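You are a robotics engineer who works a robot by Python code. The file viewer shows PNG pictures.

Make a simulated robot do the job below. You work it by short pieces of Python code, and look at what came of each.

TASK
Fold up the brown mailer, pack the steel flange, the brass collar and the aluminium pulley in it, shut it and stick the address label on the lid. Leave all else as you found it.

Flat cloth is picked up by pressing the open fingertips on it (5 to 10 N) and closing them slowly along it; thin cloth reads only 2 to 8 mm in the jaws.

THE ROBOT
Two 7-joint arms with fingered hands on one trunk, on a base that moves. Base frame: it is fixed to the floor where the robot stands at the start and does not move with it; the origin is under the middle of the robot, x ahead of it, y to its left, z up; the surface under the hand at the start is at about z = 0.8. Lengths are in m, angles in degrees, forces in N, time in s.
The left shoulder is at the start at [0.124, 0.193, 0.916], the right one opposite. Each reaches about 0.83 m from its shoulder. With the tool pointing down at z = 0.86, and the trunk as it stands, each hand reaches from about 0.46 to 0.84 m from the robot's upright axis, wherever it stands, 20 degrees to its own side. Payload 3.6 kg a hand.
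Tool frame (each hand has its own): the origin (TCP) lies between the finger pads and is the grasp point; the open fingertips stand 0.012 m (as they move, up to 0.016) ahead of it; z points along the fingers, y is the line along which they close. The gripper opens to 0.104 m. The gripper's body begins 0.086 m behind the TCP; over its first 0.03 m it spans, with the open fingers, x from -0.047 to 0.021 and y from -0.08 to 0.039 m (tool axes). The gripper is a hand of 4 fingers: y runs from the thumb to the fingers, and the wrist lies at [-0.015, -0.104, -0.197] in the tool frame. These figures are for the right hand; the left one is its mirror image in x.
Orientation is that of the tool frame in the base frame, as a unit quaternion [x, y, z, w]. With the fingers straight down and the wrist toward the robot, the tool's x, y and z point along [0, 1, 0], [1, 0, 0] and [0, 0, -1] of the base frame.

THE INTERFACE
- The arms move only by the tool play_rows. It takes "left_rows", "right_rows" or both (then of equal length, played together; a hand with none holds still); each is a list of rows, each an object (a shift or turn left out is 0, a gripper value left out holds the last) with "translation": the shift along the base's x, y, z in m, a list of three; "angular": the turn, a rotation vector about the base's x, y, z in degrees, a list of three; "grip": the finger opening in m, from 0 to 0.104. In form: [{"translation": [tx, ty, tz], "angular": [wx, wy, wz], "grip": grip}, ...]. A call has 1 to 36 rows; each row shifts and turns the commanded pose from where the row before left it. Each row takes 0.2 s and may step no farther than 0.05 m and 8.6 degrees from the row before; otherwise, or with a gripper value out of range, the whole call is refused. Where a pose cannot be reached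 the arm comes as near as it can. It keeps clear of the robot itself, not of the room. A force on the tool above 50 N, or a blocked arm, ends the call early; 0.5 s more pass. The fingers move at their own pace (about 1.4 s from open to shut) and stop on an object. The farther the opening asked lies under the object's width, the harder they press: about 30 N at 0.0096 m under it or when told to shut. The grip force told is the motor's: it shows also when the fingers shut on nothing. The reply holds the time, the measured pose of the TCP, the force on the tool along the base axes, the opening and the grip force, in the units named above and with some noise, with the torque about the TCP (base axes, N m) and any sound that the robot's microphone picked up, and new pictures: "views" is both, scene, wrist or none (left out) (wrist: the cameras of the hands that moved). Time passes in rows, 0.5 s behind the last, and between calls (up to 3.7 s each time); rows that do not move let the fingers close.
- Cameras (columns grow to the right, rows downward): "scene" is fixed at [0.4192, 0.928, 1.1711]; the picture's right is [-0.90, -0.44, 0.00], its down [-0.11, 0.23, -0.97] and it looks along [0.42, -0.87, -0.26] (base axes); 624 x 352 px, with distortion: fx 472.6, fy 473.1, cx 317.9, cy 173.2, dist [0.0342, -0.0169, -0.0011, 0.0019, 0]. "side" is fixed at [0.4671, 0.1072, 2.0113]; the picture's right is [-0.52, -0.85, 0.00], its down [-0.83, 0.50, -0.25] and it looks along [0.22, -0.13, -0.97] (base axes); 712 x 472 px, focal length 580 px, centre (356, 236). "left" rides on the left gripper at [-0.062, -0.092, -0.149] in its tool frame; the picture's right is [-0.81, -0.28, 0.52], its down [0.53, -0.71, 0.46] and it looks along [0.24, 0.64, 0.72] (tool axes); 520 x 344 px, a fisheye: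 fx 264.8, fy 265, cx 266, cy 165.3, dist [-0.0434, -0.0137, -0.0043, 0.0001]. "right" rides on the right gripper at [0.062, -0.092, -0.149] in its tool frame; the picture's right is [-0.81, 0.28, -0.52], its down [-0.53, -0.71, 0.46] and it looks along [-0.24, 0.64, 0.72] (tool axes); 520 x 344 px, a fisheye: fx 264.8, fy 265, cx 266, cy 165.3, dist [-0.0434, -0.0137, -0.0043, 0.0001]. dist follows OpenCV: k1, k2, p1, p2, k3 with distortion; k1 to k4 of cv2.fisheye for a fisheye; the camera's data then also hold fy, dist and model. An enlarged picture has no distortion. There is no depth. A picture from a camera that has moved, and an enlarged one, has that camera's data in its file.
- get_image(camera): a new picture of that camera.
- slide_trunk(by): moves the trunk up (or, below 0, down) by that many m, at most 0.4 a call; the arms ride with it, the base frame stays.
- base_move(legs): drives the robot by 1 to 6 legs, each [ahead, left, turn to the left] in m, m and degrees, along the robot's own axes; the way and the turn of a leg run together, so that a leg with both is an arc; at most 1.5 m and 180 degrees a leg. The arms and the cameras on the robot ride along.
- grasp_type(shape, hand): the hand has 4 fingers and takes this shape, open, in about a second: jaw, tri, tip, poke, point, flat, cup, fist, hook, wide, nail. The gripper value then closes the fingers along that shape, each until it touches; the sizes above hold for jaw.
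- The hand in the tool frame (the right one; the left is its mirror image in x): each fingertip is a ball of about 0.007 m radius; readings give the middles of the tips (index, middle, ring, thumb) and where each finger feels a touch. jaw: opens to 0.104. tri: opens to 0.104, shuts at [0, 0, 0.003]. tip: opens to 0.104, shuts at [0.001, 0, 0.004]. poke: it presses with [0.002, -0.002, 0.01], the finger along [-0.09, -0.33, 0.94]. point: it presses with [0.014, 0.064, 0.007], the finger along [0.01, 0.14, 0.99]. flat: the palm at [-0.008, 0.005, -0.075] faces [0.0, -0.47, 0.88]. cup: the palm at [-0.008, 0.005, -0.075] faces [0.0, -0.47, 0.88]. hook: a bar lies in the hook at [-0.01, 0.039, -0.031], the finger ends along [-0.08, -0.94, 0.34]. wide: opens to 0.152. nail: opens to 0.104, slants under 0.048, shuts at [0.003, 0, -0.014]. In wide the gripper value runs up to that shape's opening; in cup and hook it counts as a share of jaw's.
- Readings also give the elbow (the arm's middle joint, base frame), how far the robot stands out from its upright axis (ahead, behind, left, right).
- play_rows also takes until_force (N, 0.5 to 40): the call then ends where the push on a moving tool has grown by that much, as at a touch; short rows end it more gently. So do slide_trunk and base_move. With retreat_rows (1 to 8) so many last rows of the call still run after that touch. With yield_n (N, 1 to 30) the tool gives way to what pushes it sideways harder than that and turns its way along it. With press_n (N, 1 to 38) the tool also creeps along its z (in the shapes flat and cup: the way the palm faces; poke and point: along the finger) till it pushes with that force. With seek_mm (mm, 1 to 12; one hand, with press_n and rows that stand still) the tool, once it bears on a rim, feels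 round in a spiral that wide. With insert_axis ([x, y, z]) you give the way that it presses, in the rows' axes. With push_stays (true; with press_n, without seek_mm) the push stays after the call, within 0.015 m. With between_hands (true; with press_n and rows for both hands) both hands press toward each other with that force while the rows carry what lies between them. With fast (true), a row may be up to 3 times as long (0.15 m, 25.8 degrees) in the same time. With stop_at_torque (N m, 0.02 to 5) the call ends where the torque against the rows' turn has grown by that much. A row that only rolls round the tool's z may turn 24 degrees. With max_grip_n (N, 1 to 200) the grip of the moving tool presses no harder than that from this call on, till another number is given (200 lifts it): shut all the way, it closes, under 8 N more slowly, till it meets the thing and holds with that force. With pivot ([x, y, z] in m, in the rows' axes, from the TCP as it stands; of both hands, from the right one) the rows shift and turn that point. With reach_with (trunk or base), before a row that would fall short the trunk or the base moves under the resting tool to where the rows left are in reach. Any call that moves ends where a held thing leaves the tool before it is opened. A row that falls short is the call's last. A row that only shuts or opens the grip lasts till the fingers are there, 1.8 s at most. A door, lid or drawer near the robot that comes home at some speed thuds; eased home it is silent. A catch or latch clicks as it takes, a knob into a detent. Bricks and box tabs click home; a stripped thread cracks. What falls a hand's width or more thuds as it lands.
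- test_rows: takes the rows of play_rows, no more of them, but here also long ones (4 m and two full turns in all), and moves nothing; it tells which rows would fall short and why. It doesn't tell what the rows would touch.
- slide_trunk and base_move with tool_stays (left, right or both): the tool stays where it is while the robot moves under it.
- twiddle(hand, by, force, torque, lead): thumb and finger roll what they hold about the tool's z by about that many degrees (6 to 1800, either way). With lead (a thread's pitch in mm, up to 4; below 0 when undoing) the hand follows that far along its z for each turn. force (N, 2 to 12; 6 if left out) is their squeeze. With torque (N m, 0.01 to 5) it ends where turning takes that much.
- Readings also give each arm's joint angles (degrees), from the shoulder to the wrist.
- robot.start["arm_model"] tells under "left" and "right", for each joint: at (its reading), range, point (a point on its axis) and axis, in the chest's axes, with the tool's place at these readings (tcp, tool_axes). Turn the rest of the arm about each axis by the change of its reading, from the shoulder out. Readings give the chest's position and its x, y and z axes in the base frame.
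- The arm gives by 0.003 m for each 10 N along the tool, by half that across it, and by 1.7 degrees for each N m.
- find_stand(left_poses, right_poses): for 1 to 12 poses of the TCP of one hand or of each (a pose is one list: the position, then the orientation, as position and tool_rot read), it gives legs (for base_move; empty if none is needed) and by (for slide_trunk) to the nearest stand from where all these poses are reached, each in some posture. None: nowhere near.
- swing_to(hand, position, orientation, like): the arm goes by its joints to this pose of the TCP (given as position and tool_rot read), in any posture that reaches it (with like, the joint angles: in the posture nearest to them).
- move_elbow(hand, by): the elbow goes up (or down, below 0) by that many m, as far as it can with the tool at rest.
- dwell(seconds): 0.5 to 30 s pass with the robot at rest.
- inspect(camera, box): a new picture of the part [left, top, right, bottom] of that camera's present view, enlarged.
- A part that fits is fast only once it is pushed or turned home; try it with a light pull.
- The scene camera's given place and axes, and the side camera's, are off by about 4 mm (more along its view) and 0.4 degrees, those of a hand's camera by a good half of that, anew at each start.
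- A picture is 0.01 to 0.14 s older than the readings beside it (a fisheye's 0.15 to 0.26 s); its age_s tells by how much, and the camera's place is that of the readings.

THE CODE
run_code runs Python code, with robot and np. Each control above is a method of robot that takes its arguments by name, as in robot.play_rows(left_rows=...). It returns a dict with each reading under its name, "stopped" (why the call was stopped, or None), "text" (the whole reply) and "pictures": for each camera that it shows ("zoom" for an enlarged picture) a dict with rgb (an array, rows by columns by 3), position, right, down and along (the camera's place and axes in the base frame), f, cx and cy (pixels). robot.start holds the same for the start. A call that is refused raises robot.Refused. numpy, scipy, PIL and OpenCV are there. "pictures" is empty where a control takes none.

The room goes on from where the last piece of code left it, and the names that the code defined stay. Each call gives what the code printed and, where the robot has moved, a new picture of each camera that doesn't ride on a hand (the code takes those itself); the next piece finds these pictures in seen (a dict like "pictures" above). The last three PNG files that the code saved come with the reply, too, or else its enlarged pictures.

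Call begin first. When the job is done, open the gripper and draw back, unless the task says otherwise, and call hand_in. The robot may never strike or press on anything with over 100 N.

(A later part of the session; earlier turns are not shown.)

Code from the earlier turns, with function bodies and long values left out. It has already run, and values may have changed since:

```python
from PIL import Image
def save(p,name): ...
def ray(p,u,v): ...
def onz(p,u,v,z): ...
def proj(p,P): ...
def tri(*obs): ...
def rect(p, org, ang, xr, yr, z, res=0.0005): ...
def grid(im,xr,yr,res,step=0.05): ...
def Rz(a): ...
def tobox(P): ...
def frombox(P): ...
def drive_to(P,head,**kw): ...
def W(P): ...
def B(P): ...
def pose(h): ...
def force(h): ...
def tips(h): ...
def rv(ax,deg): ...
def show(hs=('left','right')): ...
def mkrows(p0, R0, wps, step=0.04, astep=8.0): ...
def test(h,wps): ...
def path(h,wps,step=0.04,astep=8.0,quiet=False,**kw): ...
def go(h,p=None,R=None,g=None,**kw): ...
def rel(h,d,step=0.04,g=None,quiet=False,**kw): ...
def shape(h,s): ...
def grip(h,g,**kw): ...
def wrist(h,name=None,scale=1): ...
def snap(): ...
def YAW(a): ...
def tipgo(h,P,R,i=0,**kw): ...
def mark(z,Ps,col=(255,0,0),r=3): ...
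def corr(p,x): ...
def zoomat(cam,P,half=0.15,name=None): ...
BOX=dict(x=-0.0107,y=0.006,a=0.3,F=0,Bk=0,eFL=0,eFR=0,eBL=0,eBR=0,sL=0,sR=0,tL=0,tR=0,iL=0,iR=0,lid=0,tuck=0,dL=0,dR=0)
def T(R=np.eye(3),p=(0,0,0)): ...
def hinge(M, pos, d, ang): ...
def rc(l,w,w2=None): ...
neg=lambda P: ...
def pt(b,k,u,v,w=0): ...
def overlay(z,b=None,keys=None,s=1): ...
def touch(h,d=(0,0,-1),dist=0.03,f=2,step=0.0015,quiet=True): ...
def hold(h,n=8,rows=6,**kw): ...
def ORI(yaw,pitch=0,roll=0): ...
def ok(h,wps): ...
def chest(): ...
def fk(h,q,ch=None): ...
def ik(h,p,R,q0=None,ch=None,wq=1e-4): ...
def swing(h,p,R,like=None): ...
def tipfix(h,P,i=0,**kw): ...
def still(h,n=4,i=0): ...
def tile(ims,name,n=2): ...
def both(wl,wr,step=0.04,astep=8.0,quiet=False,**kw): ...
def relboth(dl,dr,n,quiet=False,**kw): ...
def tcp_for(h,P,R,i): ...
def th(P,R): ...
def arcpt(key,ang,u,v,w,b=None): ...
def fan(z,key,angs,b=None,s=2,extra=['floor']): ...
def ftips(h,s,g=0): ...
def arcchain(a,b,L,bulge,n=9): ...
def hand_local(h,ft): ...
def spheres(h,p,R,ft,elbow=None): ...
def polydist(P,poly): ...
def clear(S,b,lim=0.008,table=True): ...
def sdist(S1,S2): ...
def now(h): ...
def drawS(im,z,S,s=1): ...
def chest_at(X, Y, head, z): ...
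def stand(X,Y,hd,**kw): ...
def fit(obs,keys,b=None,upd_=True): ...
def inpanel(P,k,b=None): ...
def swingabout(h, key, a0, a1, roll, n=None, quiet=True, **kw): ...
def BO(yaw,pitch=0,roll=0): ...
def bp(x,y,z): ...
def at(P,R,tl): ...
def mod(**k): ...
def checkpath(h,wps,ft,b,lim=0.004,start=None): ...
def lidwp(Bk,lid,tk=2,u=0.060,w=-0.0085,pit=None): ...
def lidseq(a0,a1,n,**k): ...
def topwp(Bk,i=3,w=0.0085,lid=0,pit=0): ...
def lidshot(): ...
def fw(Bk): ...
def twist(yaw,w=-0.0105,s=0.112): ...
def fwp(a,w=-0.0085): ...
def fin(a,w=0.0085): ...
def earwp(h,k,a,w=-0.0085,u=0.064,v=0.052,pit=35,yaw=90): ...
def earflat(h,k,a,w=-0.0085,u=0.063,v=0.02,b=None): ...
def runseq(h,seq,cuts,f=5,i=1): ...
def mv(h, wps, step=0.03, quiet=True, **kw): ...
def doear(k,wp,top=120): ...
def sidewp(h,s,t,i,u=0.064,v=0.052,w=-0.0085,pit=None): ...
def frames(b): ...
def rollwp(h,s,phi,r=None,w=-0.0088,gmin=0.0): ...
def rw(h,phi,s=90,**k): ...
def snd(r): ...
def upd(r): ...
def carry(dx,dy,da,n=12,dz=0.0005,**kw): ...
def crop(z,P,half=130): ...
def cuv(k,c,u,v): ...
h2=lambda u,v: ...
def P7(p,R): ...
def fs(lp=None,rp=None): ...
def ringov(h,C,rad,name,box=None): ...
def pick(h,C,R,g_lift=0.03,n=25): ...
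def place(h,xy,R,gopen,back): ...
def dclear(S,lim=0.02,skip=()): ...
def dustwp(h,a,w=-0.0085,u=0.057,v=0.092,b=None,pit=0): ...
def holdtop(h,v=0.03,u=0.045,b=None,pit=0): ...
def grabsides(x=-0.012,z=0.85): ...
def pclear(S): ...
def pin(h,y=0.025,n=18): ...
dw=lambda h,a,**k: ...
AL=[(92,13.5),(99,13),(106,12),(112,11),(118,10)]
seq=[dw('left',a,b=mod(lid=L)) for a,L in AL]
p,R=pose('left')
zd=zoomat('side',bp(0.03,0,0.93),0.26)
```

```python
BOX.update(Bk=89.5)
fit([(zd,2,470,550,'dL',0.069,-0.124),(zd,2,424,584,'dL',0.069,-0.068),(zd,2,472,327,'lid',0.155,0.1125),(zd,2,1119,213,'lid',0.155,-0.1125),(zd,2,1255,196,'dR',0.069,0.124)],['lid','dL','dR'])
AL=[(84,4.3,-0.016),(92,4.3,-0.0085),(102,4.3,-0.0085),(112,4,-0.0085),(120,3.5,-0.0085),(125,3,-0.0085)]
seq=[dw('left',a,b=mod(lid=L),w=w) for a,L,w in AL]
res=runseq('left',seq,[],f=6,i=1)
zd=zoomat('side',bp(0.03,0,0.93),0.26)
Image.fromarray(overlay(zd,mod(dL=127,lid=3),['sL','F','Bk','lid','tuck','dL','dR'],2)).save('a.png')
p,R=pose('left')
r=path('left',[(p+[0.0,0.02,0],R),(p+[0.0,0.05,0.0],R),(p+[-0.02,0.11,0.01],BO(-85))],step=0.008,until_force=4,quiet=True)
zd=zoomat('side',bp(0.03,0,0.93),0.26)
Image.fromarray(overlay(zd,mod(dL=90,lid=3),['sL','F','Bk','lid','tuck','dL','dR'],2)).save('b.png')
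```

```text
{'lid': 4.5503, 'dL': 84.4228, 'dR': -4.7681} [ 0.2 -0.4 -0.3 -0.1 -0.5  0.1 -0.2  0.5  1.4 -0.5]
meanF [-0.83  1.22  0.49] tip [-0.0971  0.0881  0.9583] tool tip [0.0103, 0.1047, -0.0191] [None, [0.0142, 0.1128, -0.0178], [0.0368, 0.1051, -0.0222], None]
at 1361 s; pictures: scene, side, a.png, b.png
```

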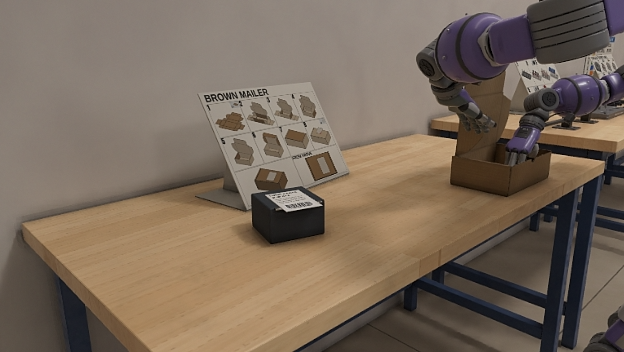

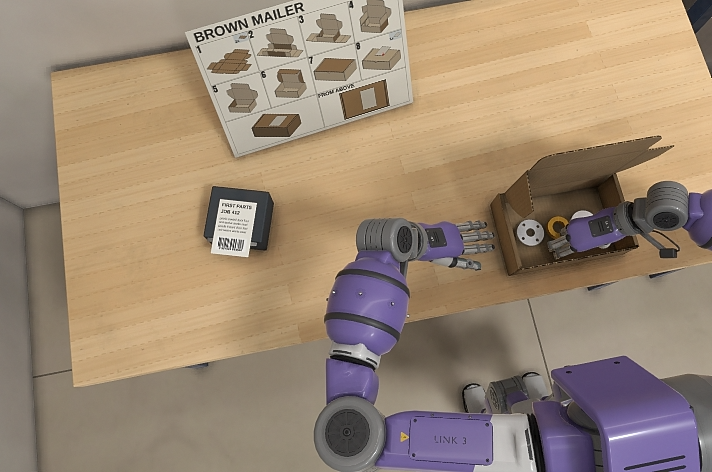

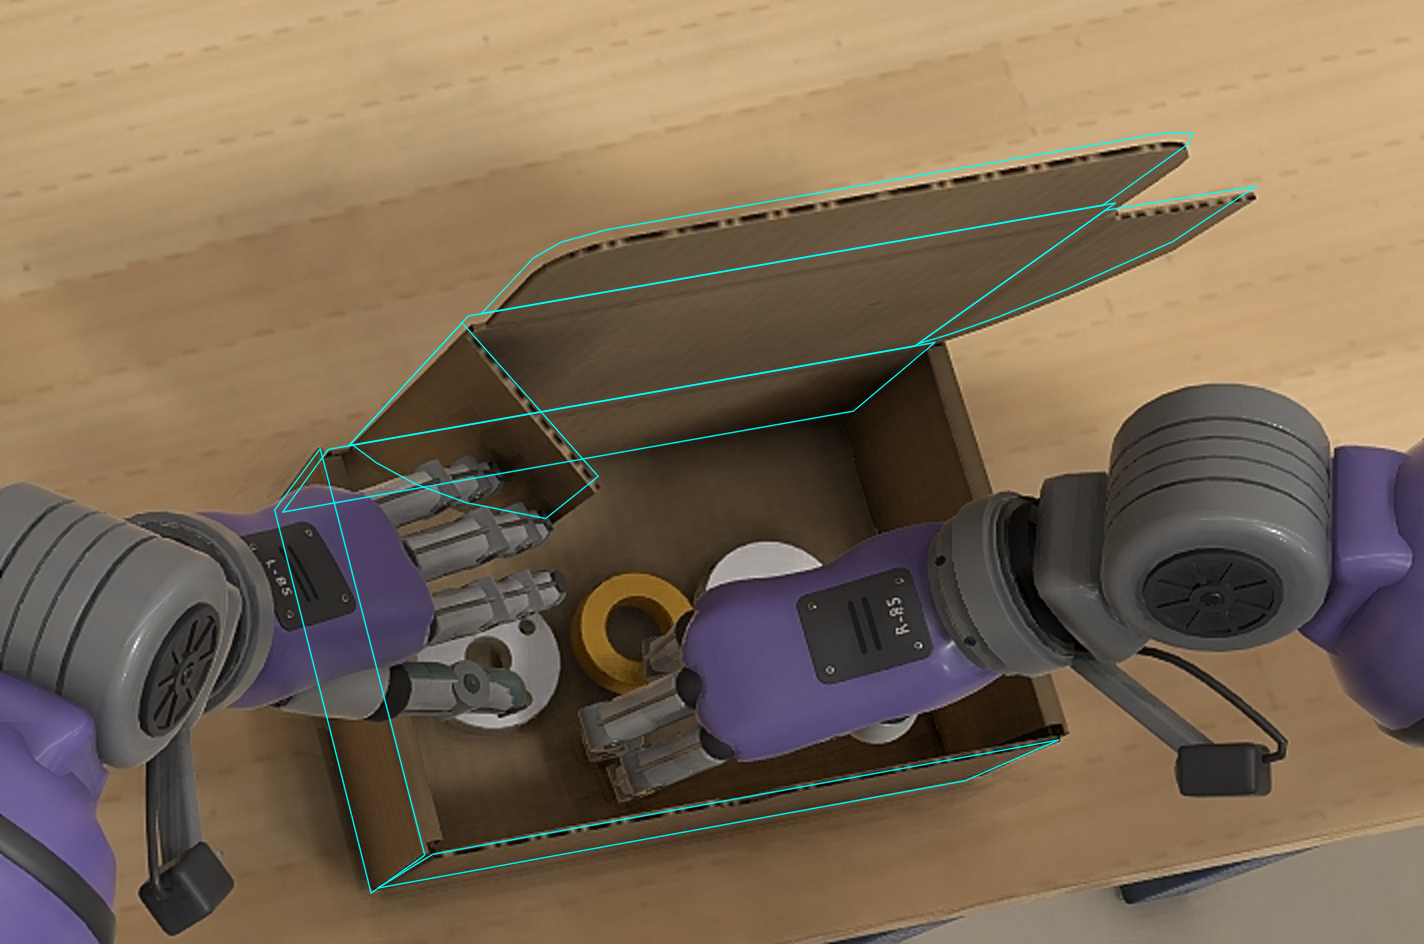

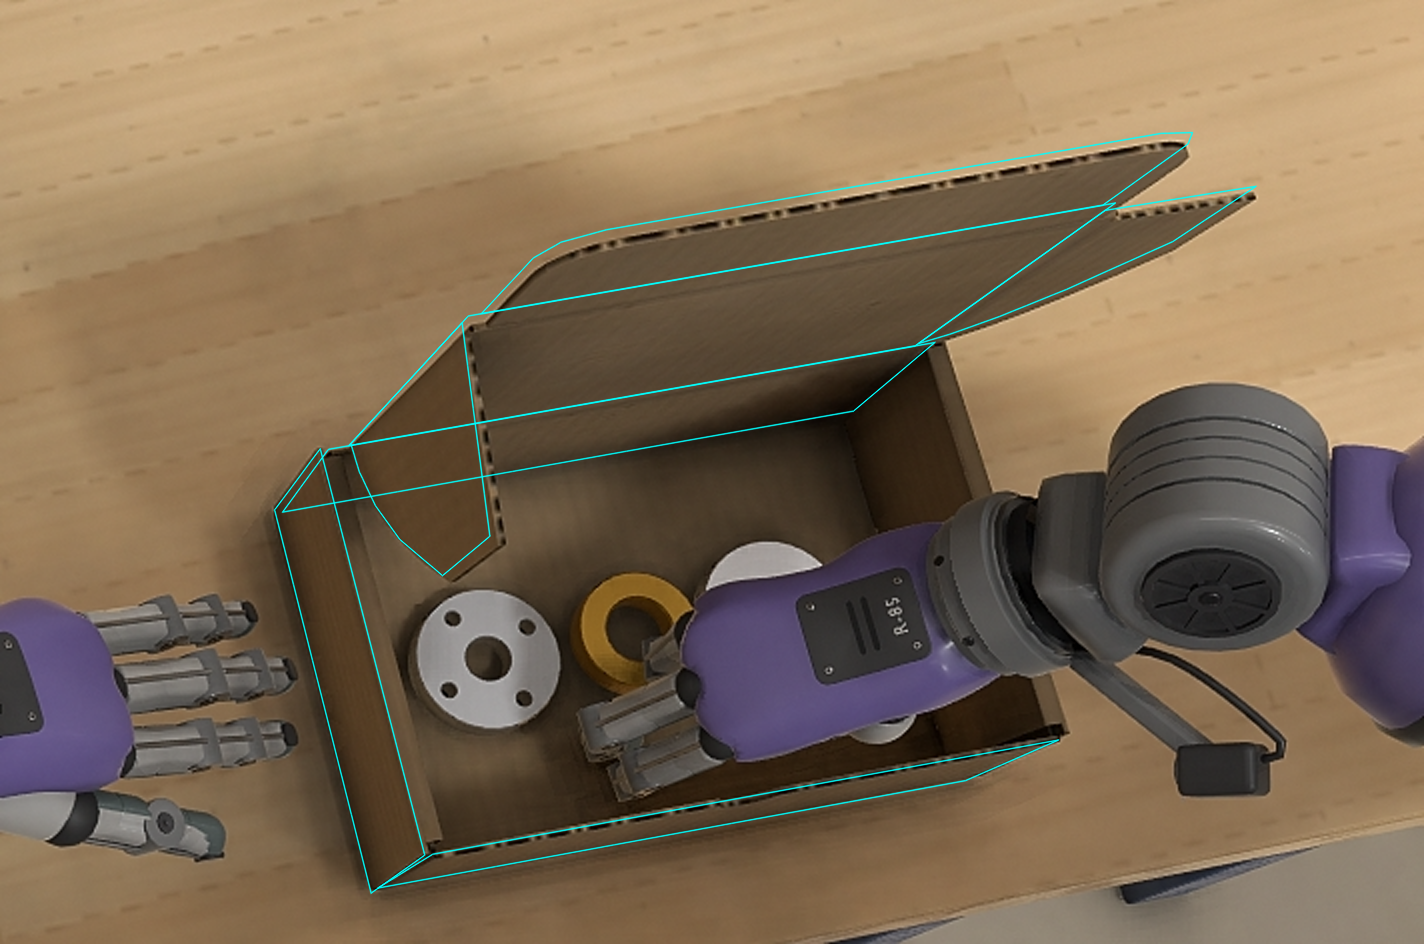

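```python
BOX.update(dL=93,lid=4.5)
bl=mod(lid=20)
for g in (0.05,0.02):
  for yaw,roll,y in [(-90,0,0.0),(-90,0,-0.03),(-90,15,0.01),(-90,-15,0.01),(-70,0,0.01),(-60,0,0.0),(-60,0,0.02),(-45,0,0.02)]:
    P=bp(-0.050,y,0.815); R=rv('y',-roll)@BO(yaw); ft=ftips('left','tri',g); q,e1,e2=ik('left',P,R); S=spheres('left',P,R,ft,fk('left',q)[2][3])
    (p,Rr),b=dustwp('right',124,v=0.075); Sr=spheres('right',p,Rr,ftips('right','flat'))
    c=' '.join(x for x in clear(S,bl,0.015,False).split() if not x.startswith('floor'))
    print(g,yaw,roll,y,round(e1,4),c,pclear(S),sdist(S,Sr))
```

```text
0.05 -90 0 0.0 0.0 dL/wrist:-18 dL/flange:5 F/idx:10 tuck/wrist:10 lid/wrist:11 F/idxtip:12 (0.013, 'mid') ('palm', 'idxtip', np.float64(0.055))
0.05 -90 0 -0.03 0.0 dL/wrist:-3 dL/fore:10 F/idx:10 tuck/wrist:10 lid/wrist:11 F/idxtip:12 (0.0092, 'midtip') ('palm', 'idxtip', np.float64(0.035))
0.05 -90 15 0.01 0.0 F/idx:-5 F/th:-3 F/palm:5 F/idxtip:13 F/mid:13 (0.016, 'midtip') ('palm', 'idxtip', np.float64(0.068))
0.05 -90 -15 0.01 0.0 dL/wrist:-51 lid/wrist:-34 tuck/wrist:-26 dL/flange:-6 lid/flange:6 dL/fore:6 F/idxtip:11 dL/cam:14 F/idx:14 (0.012, 'mid') ('palm', 'midtip', np.float64(0.063))
0.05 -70 0 0.01 0.0 F/th:1 dL/wrist:6 dL/flange:6 F/thtip:9 (0.0053, 'midtip') ('palm', 'idxtip', np.float64(0.069))
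0.05 -60 0 0.0 0.0 F/th:-6 F/thtip:4 (0.0042, 'mid') ('palm', 'idxtip', np.float64(0.061))
0.05 -60 0 0.02 0.0 F/th:-6 F/thtip:4 dL/flange:11 (-0.0025, 'mid') ('palm', 'idxtip', np.float64(0.076))
0.05 -45 0 0.02 0.0 F/th:-12 F/thtip:-3 (-0.007, 'midtip') ('palm', 'idxtip', np.float64(0.077))
0.02 -90 0 0.0 0.0 dL/wrist:-18 dL/flange:5 F/idx:10 tuck/wrist:10 lid/wrist:11 F/idxtip:12 (0.0147, 'midtip') ('palm', 'idxtip', np.float64(0.055))
0.02 -90 0 -0.03 0.0 dL/wrist:-3 dL/fore:10 F/idx:10 tuck/wrist:10 lid/wrist:11 F/idxtip:12 (0.0093, 'mid') ('palm', 'idxtip', np.float64(0.035))
0.02 -90 15 0.01 0.0 F/idx:-5 F/th:-3 F/palm:5 F/idxtip:13 F/mid:13 (0.0116, 'midtip') ('palm', 'idxtip', np.float64(0.068))
0.02 -90 -15 0.01 0.0 dL/wrist:-51 lid/wrist:-34 tuck/wrist:-26 dL/flange:-6 lid/flange:6 dL/fore:6 F/idxtip:11 dL/cam:14 F/idx:14 (0.0125, 'mid') ('palm', 'midtip', np.float64(0.063))
0.02 -70 0 0.01 0.0 F/th:3 dL/wrist:6 dL/flange:6 F/thtip:15 (0.0057, 'mid') ('palm', 'idxtip', np.float64(0.069))
0.02 -60 0 0.0 0.0 F/th:-2 F/thtip:12 (0.005, 'mid') ('palm', 'idxtip', np.float64(0.061))
0.02 -60 0 0.02 0.0 F/th:-2 dL/flange:11 F/thtip:12 (0.0023, 'mid') ('palm', 'idxtip', np.float64(0.076))
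0.02 -45 0 0.02 0.0 F/th:-9 F/thtip:8 (0.0006, 'mid') ('palm', 'idxtip', np.float64(0.077))
at 1361 s; pictures: none, as the robot has not moved
```

```python
for g,yaw,x,y in [(0.068,0,0.0,0.0),(0.068,-15,0.0,0.0),(0.07,-25,0.0,0.002),(0.074,-15,0.0,0.004)]:
    P=bp(x,y,0.815); R=BO(yaw); ft=ftips('left','tri',g); q,e1,e2=ik('left',P,R); S=spheres('left',P,R,ft,fk('left',q)[2][3])
    ds=[]
    for a in (60,90,124):
        (p,Rr),b=dustwp('right',a,v=0.075,b=mod(lid=12)); ds.append(sdist(S,spheres('right',p,Rr,ftips('right','flat'))))
    c=' '.join(x for x in clear(S,mod(lid=22,dR=124),0.02,False).split() if not x.startswith('floor'))
    print(g,yaw,x,y,round(e1,4),q.round(),c,pclear(S),ds)
```

```text
0.068 0 0.0 0.0 0.0 [ 25.  10. -46. 107. -14. -80.  47.] Bk/mid:15 lid/mid:17 F/th:18 (0.0083, 'idxtip') [('cam', 'idxtip', np.float64(0.113)), ('cam', 'idxtip', np.float64(0.082)), ('cam', 'thtip', np.float64(0.038))]
0.068 -15 0.0 0.0 0.0 [ 22.  10. -39. 109.  -5. -73.  27.] Bk/mid:14 lid/ring:16 lid/mid:16 lid/palm:17 (0.0083, 'idxtip') [('palm', 'midtip', np.float64(0.113)), ('palm', 'midtip', np.float64(0.092)), ('palm', 'midtip', np.float64(0.056))]
0.07 -25 0.0 0.002 0.0 [ 28.  18. -45. 109.   6. -69.  25.] lid/ring:13 lid/palm:14 Bk/mid:15 lid/mid:17 Bk/ring:18 (0.0081, 'idxtip') [('palm', 'midtip', np.float64(0.112)), ('palm', 'midtip', np.float64(0.09)), ('palm', 'midtip', np.float64(0.054))]
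0.074 -15 0.0 0.004 0.0 [ 25.  14. -44. 109.  -3. -73.  33.] Bk/mid:13 lid/mid:16 lid/ring:16 lid/palm:17 F/th:19 (0.0095, 'idxtip') [('palm', 'midtip', np.float64(0.117)), ('palm', 'midtip', np.float64(0.096)), ('palm', 'midtip', np.float64(0.06))]
at 1361 s; pictures: none, as the robot has not moved
```

```python
p,R=pose('right'); path('right',[(p+[0,0,0.015],R)],step=0.008,quiet=True)
wr=[(p+[0,0,0.115],R),(np.array([-0.17,-0.33,0.96]),BO(90))]
if checkpath('right',wr,ftips('right','tri',0.05),BOX): mv('right',wr[:1],until_force=4); mv('right',wr[1:])
shape('right','flat'); shape('left','tri'); grip('left',0.072,max_grip_n=200)
P=bp(0.001,0.001,0.83); R=BO(-15)
wl=[(np.array([-0.19,0.12,0.96]),BO(-55)),(P+[-0.025,0,0.11],R),(P+[0,0,0.085],R),(P,R)]
if checkpath('left',wl,ftips('left','tri',0.072),BOX,lim=0.008) and ok('left',wl):
    mv('left',wl[:2]); r=mv('left',wl[2:],until_force=3)
    if not r['stopped']:
        touch('left',[0,0,-1],0.02,3); print(pose('left')[0])
        if pose('left')[0][2]<0.819: hold('left',18)
dw=lambda h,a,**k: dustwp(h,a,**{**dict(v=0.076,u=0.055),**k})[0]
p0,R0=dw('right',-5,w=-0.022,u=0.105); p1,R1=dw('right',-5,w=-0.018)
wr=[(p0,R0),(p1,R1)]
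checkpath('right',wr,ftips('right','flat'),BOX); ok('right',wr+[dw('right',a) for a in range(0,125,20)])
```

```text
clear
right flat [[0.0122, 0.0939, -0.0224], [-0.0098, 0.104, -0.0171], [-0.0318, 0.09, -0.0169], [0.0453, 0.0544, -0.0456]]
left tri [[-0.0087, 0.0586, 0.0028], [0.0087, 0.0614, 0.0044], [0.0251, -0.0068, -0.0494], [-0.0089, -0.0513, 0.0043]]
left w 0.0741 gf 0.1 [[-0.0083, 0.0423, 0.0042], [0.0091, 0.0427, 0.0046], [0.0251, -0.007, -0.0545], [-0.0001, -0.0429, 0.003]]
wp2 1.00 lid/mid:7
wp3 0.10 lid/mid:8
clear
every row is in reach
at 1373 s; pictures: scene, side
```

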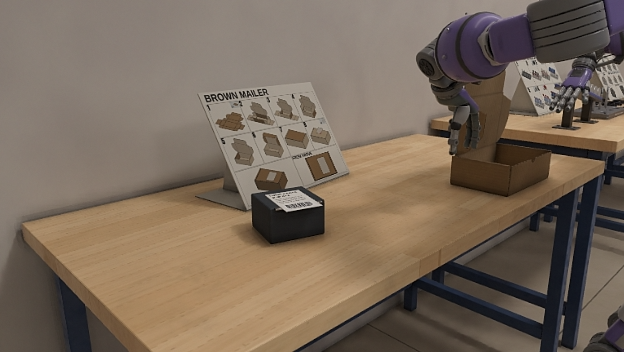

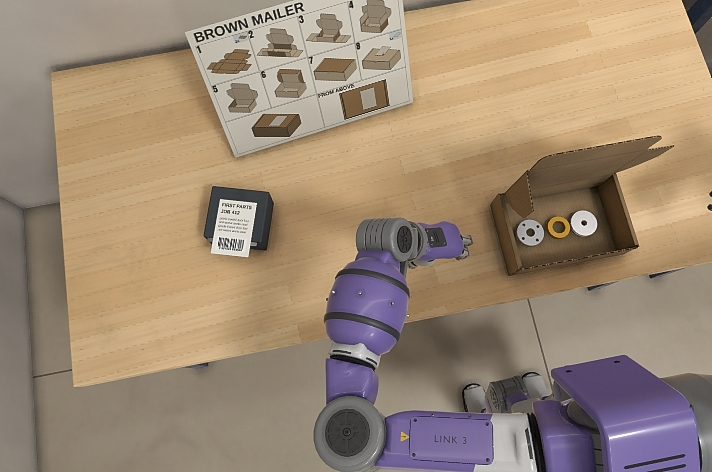

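```python
wl=[(np.array([-0.19,0.12,0.96]),BO(-55)),(P+[-0.03,0,0.11],R),(P+[-0.008,0,0.07],R),(P,R)]
pinned=False
if checkpath('left',wl,ftips('left','tri',0.072),BOX,lim=0.008) and ok('left',wl):
    mv('left',wl[:2]); r=mv('left',wl[2:],until_force=3)
    if not r['stopped']:
        touch('left',[0,0,-1],0.02,3); print(pose('left')[0])
        if pose('left')[0][2]<0.819: hold('left',18); pinned=True
if pinned:
    mv('right',wr[:1]); r=mv('right',wr[1:],until_force=3)
    AL=[(-5,4.5),(-1,6),(4,8.5),(10,10.5),(16,12),(22,13),(28,13.5),(34,14),(40,14)]
    seq=[dw('right',a,b=mod(lid=L)) for a,L in AL]
    res=runseq('right',seq,[4,7],f=6,i=0); print(force('left'))
    zd=zoomat('side',bp(0.03,-0.03,0.93),0.26)
    Image.fromarray(overlay(zd,mod(dR=40,lid=14),['sL','F','Bk','lid','tuck','dL','dR'],2)).save('b.png')
```

```text
clear
every row is in reach
[-0.1096  0.0081  0.8151]
t 1387.4 stopped None
  left tri p [-0.1097  0.007   0.8148] y [ 0.96 -0.27  0.01] z [ 0.01 -0.01 -1.  ] F [-0.4 -0.3 17.3] w 0.0692 gf 0.6 q [38.6, 23.7, -60.6, 108.6, 2.6, -72.5, 50.3]
  >> left_mean force: [0.17, 0.43, 15.3] | left_still pressing with: 18 | left_touch: [[-0.0134, 0.0442, 0.0118], [0.0113, 0.0401, 0.0114], -, [-0.0033, -0.0499, 0.0113]] | right_mean force: [-0.02, -0.05, -0.01] | left joints allow a turn about the tool's z of: [220.0, -100.0]
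meanF [ 1.41 -0.12 -0.13] tip [-0.0491 -0.1648  0.9635] tool tip [0.0121, 0.0954, -0.0249] [[0.0164, 0.1027, -0.0226], None, None, None] 
meanF [ 2.25 -0.72  0.19] tip [-0.071  -0.1611  0.9578] tool tip [0.0114, 0.0959, -0.0243] [[0.016, 0.1042, -0.0249], None, None, None] 
meanF [ 2.11 -1.4   1.42] tip [-0.0823 -0.1598  0.9528] tool tip [0.0117, 0.0931, -0.0199] [[0.0175, 0.1008, -0.0208], None, None, None] 
[-0.432  0.586 17.5  ]
at 1400 s; pictures: scene, side, b.png
```

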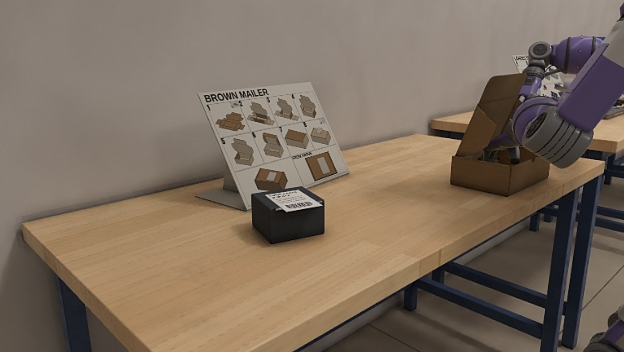

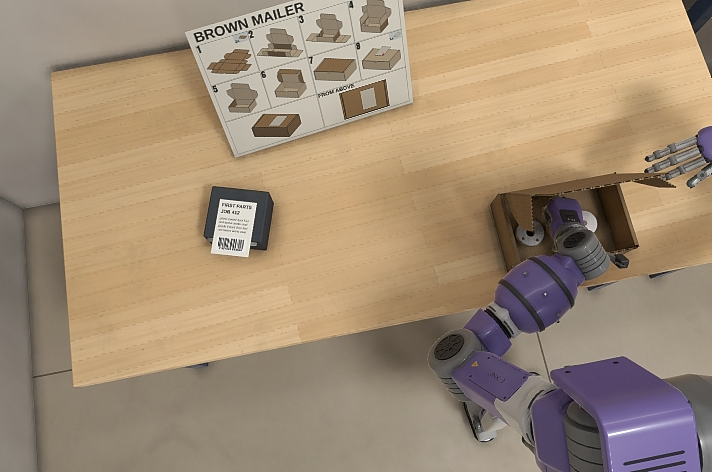

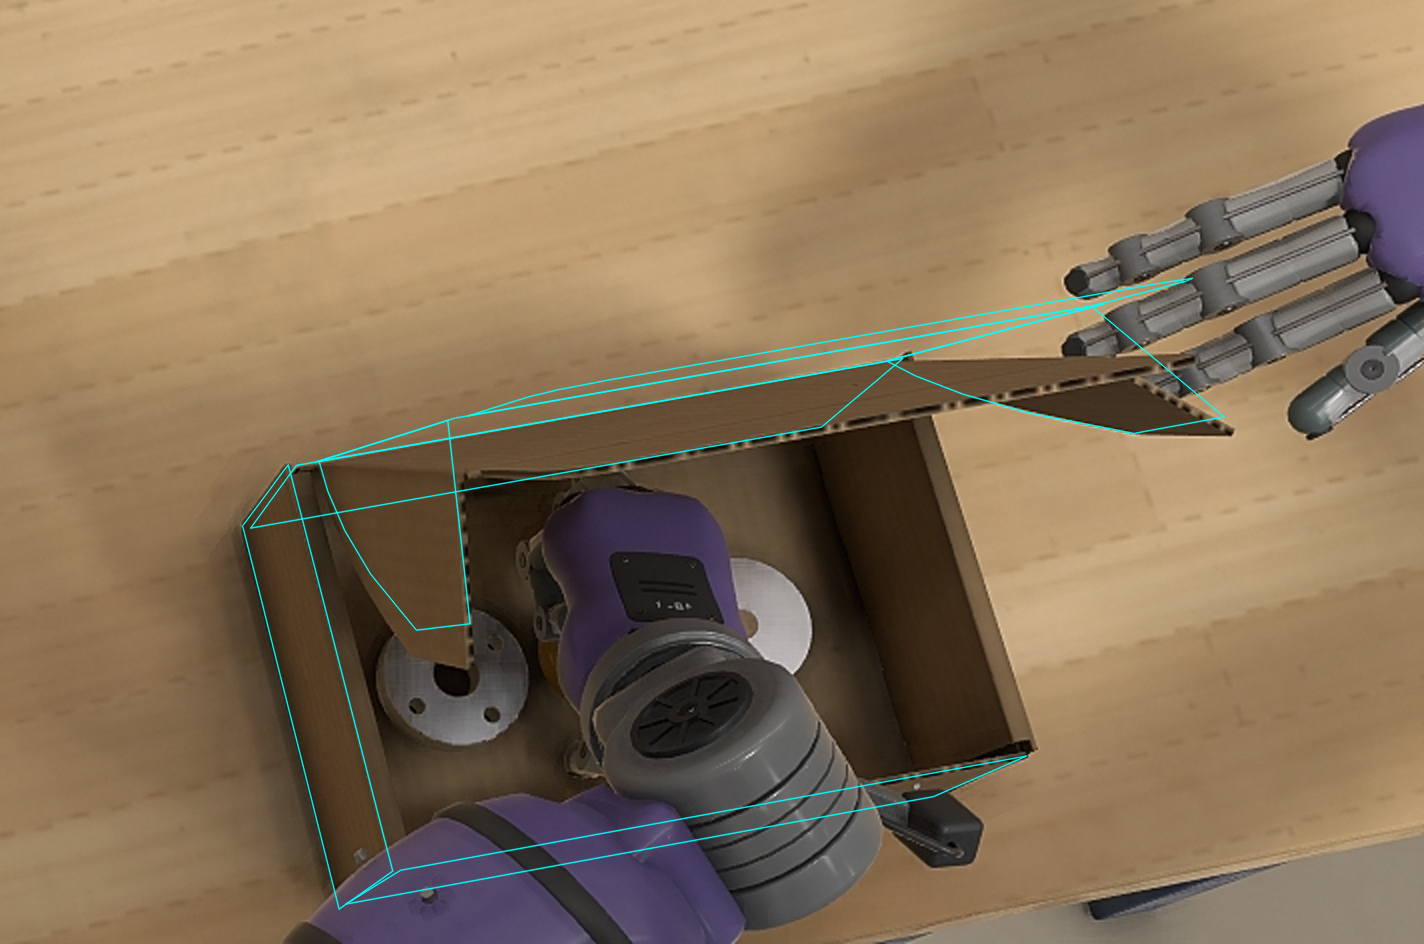

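```python
fit([(zd,2,1232,433,'dR',0.069,0.124),(zd,2,468,474,'lid',0.155,0.1125),(zd,2,470,667,'dL',0.069,-0.124)],['lid','dR','dL'],b=mod(lid=20,dR=30),upd_=False)
AL=[(46,15),(53,15.5),(60,15.5),(68,15.5),(76,15.5),(84,15.5),(92,15)]
seq=[dw('right',a,b=mod(lid=L)) for a,L in AL]
res=runseq('right',seq,[2,4],f=6,i=1); print(force('left'))
zd=zoomat('side',bp(0.03,-0.03,0.93),0.26)
Image.fromarray(overlay(zd,mod(dR=92,lid=15),['sL','F','Bk','lid','tuck','dL','dR'],2)).save('b.png')
```

```text
{'lid': 21.0885, 'dR': 31.5103, 'dL': 93.5777} [ 1.   0.4 -1.6  0.2 -0.1 -0.4]
meanF [ 4.95 -2.49  0.72] tip [-0.0772 -0.141   0.9455] tool tip [-0.0104, 0.1068, -0.0189] [[0.0175, 0.1048, -0.0237], None, None, None] 
meanF [ 1.83 -2.22  0.5 ] tip [-0.095  -0.1338  0.9431] tool tip [-0.0094, 0.1065, -0.0201] [None, [-0.0052, 0.1158, -0.0188], None, None] 
meanF [ 0.22 -1.42  0.  ] tip [-0.1094 -0.111   0.9409] tool tip [-0.0106, 0.1069, -0.0203] [None, [-0.0155, 0.1145, -0.0193], None, None] 
[-0.667   0.0715 18.4   ]
at 1409 s; pictures: scene, side, b.png
```

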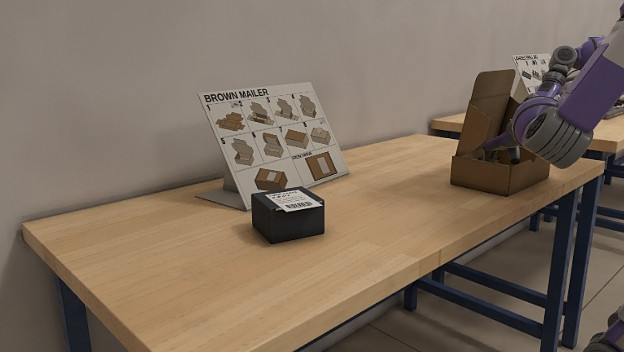

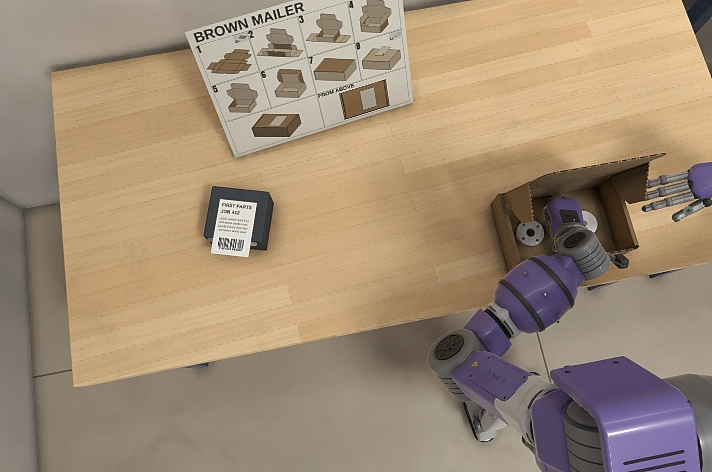

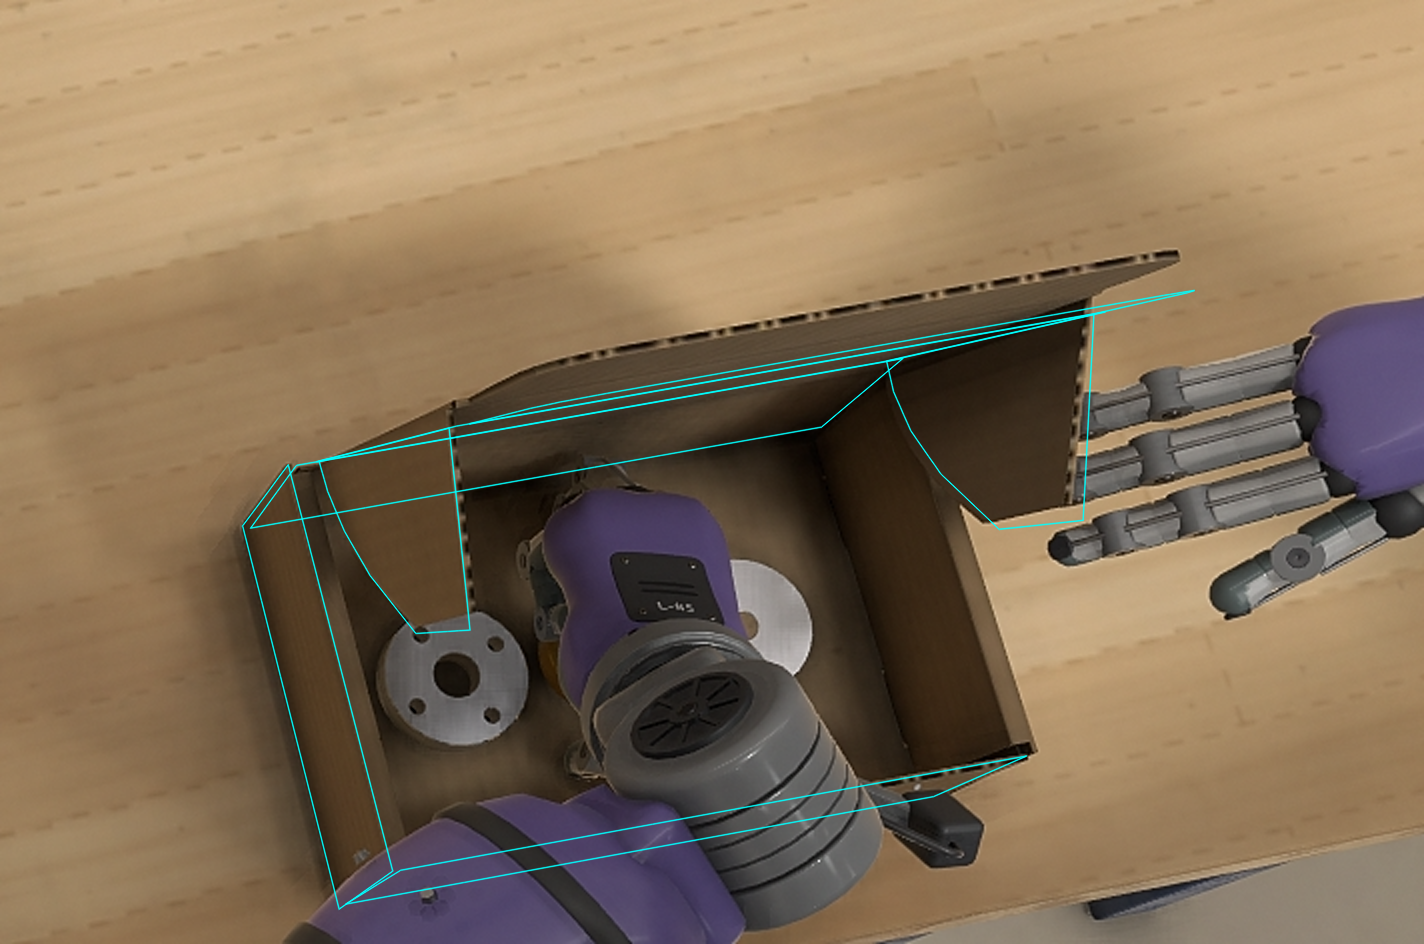

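```python
AL=[(100,11),(108,10),(115,9),(122,8.5)]
seq=[dw('right',a,b=mod(lid=L)) for a,L in AL]
res=runseq('right',seq,[],f=6,i=1); print(force('left'))
zd=zoomat('side',bp(0.03,-0.03,0.93),0.26)
Image.fromarray(overlay(zd,mod(dR=124,lid=8.5),['sL','F','Bk','lid','tuck','dL','dR'],2)).save('a.png')
p,R=pose('right')
r=path('right',[(p+[0.0,-0.02,0],R),(p+[0.0,-0.05,0.0],R),(p+[-0.02,-0.11,0.01],BO(85))],step=0.008,until_force=4,quiet=True)
zd=zoomat('side',bp(0.03,-0.03,0.93),0.26)
Image.fromarray(overlay(zd,mod(dR=90,lid=8.5),['sL','F','Bk','lid','tuck','dL','dR'],2)).save('b.png')
```

```text
meanF [-0.54 -1.45 -0.32] tip [-0.1036 -0.079   0.9467] tool tip [-0.01, 0.1068, -0.0209] [None, [-0.0151, 0.115, -0.0199], None, None] 
[-1.731   0.6352 18.1   ]
at 1417 s; pictures: scene, side, a.png, b.png
```

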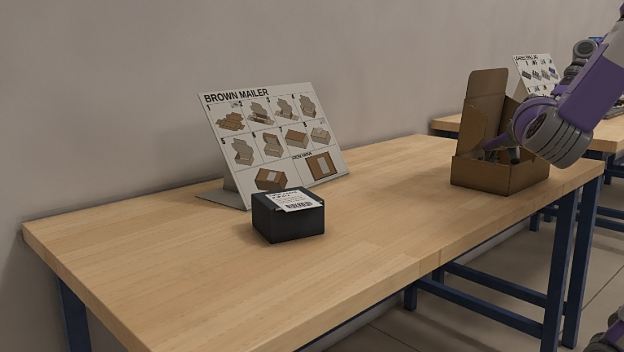

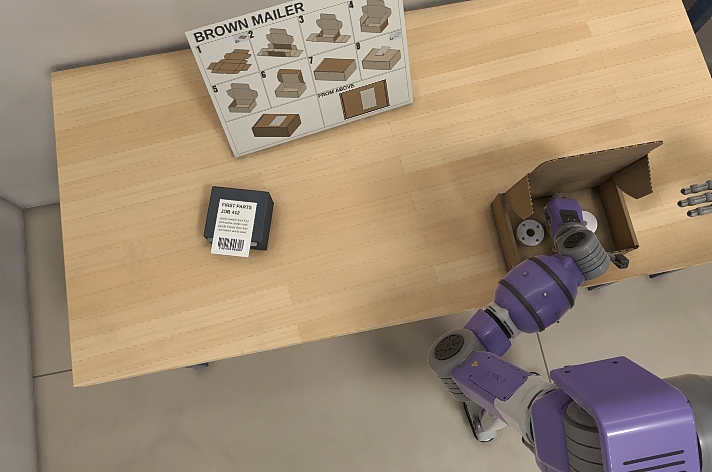

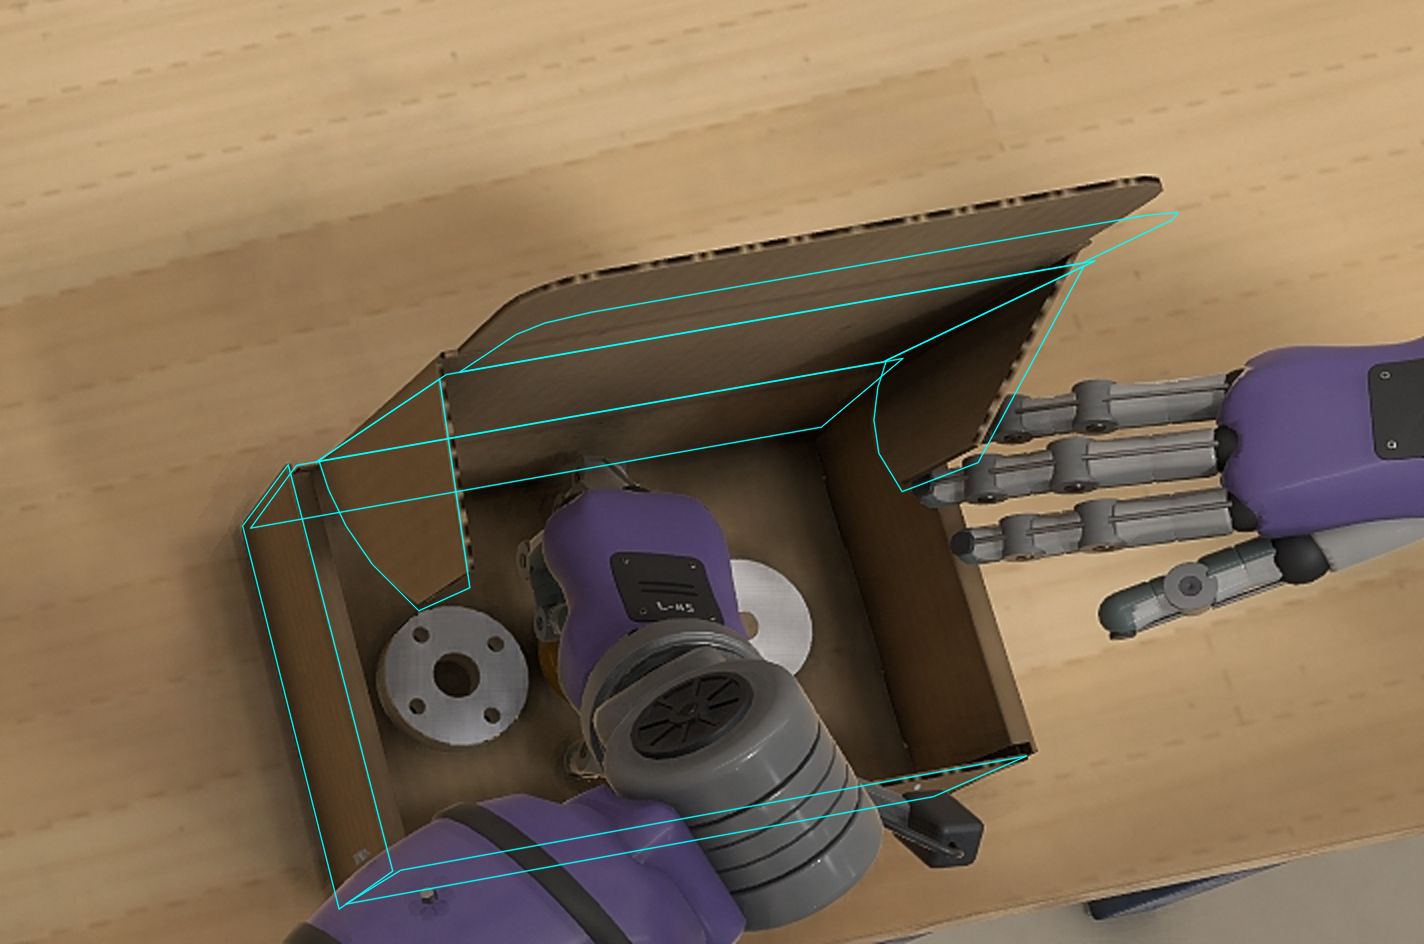

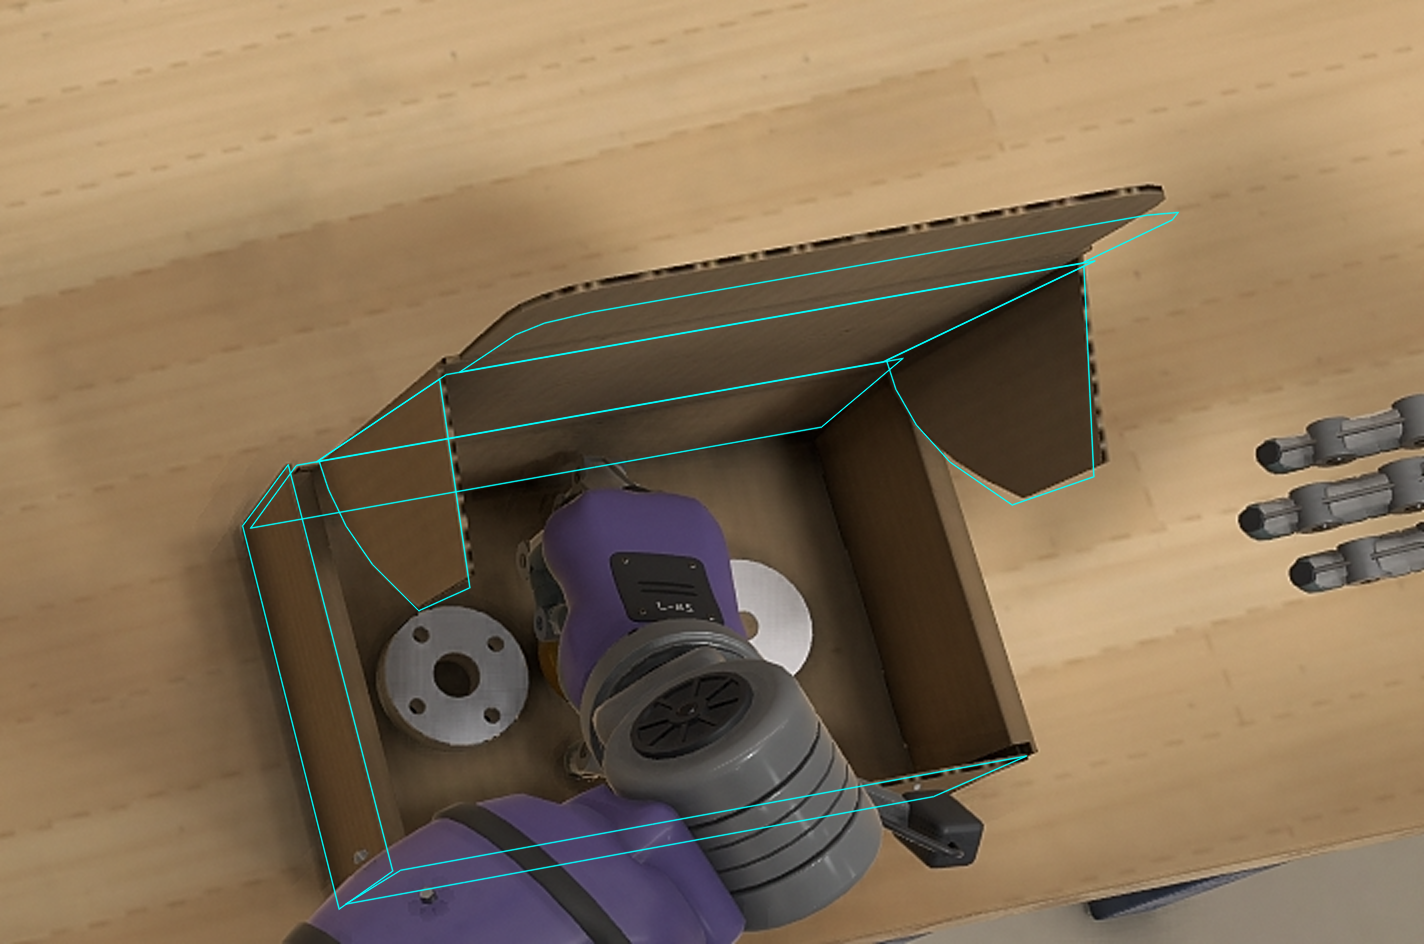

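```python
fit([(zd,2,1105,462,'dR',0.069,0.124),(zd,2,1023,499,'dR',0.069,0.068),(zd,2,445,360,'lid',0.155,0.1125),(zd,2,1090,248,'lid',0.155,-0.1125),(zd,2,471,576,'dL',0.069,-0.124)],['lid','dR','dL'],b=mod(lid=7,dR=87))
L=BOX['lid']
seq=[dw('right',a,b=mod(lid=L),w=w) for a,w in [(86,-0.016),(94,-0.0085),(104,-0.0085),(114,-0.0085),(123,-0.0085)]]
res=runseq('right',seq,[],f=6,i=1)
p,R=pose('right')
r=path('right',[(p+[0.0,-0.02,0],R),(p+[0.0,-0.05,0.0],R),(p+[-0.02,-0.11,0.01],BO(85))],step=0.008,until_force=4,quiet=True)
zd=zoomat('side',bp(0.03,-0.03,0.93),0.26)
Image.fromarray(overlay(zd,mod(dR=90),['sL','F','Bk','lid','tuck','dL','dR'],2)).save('b.png')
```

```text
{'lid': 6.8648, 'dR': 86.8599, 'dL': 93.5698} [-0.2  0.4  0.1 -1.1 -0.7  0.5  0.4 -0.1 -0.  -0.1]
meanF [-0.65 -0.85 -0.23] tip [-0.102  -0.0811  0.9516] tool tip [-0.0102, 0.1062, -0.0231] [None, [-0.014, 0.1135, -0.0197], None, None]
at 1429 s; pictures: scene, side, b.png
```

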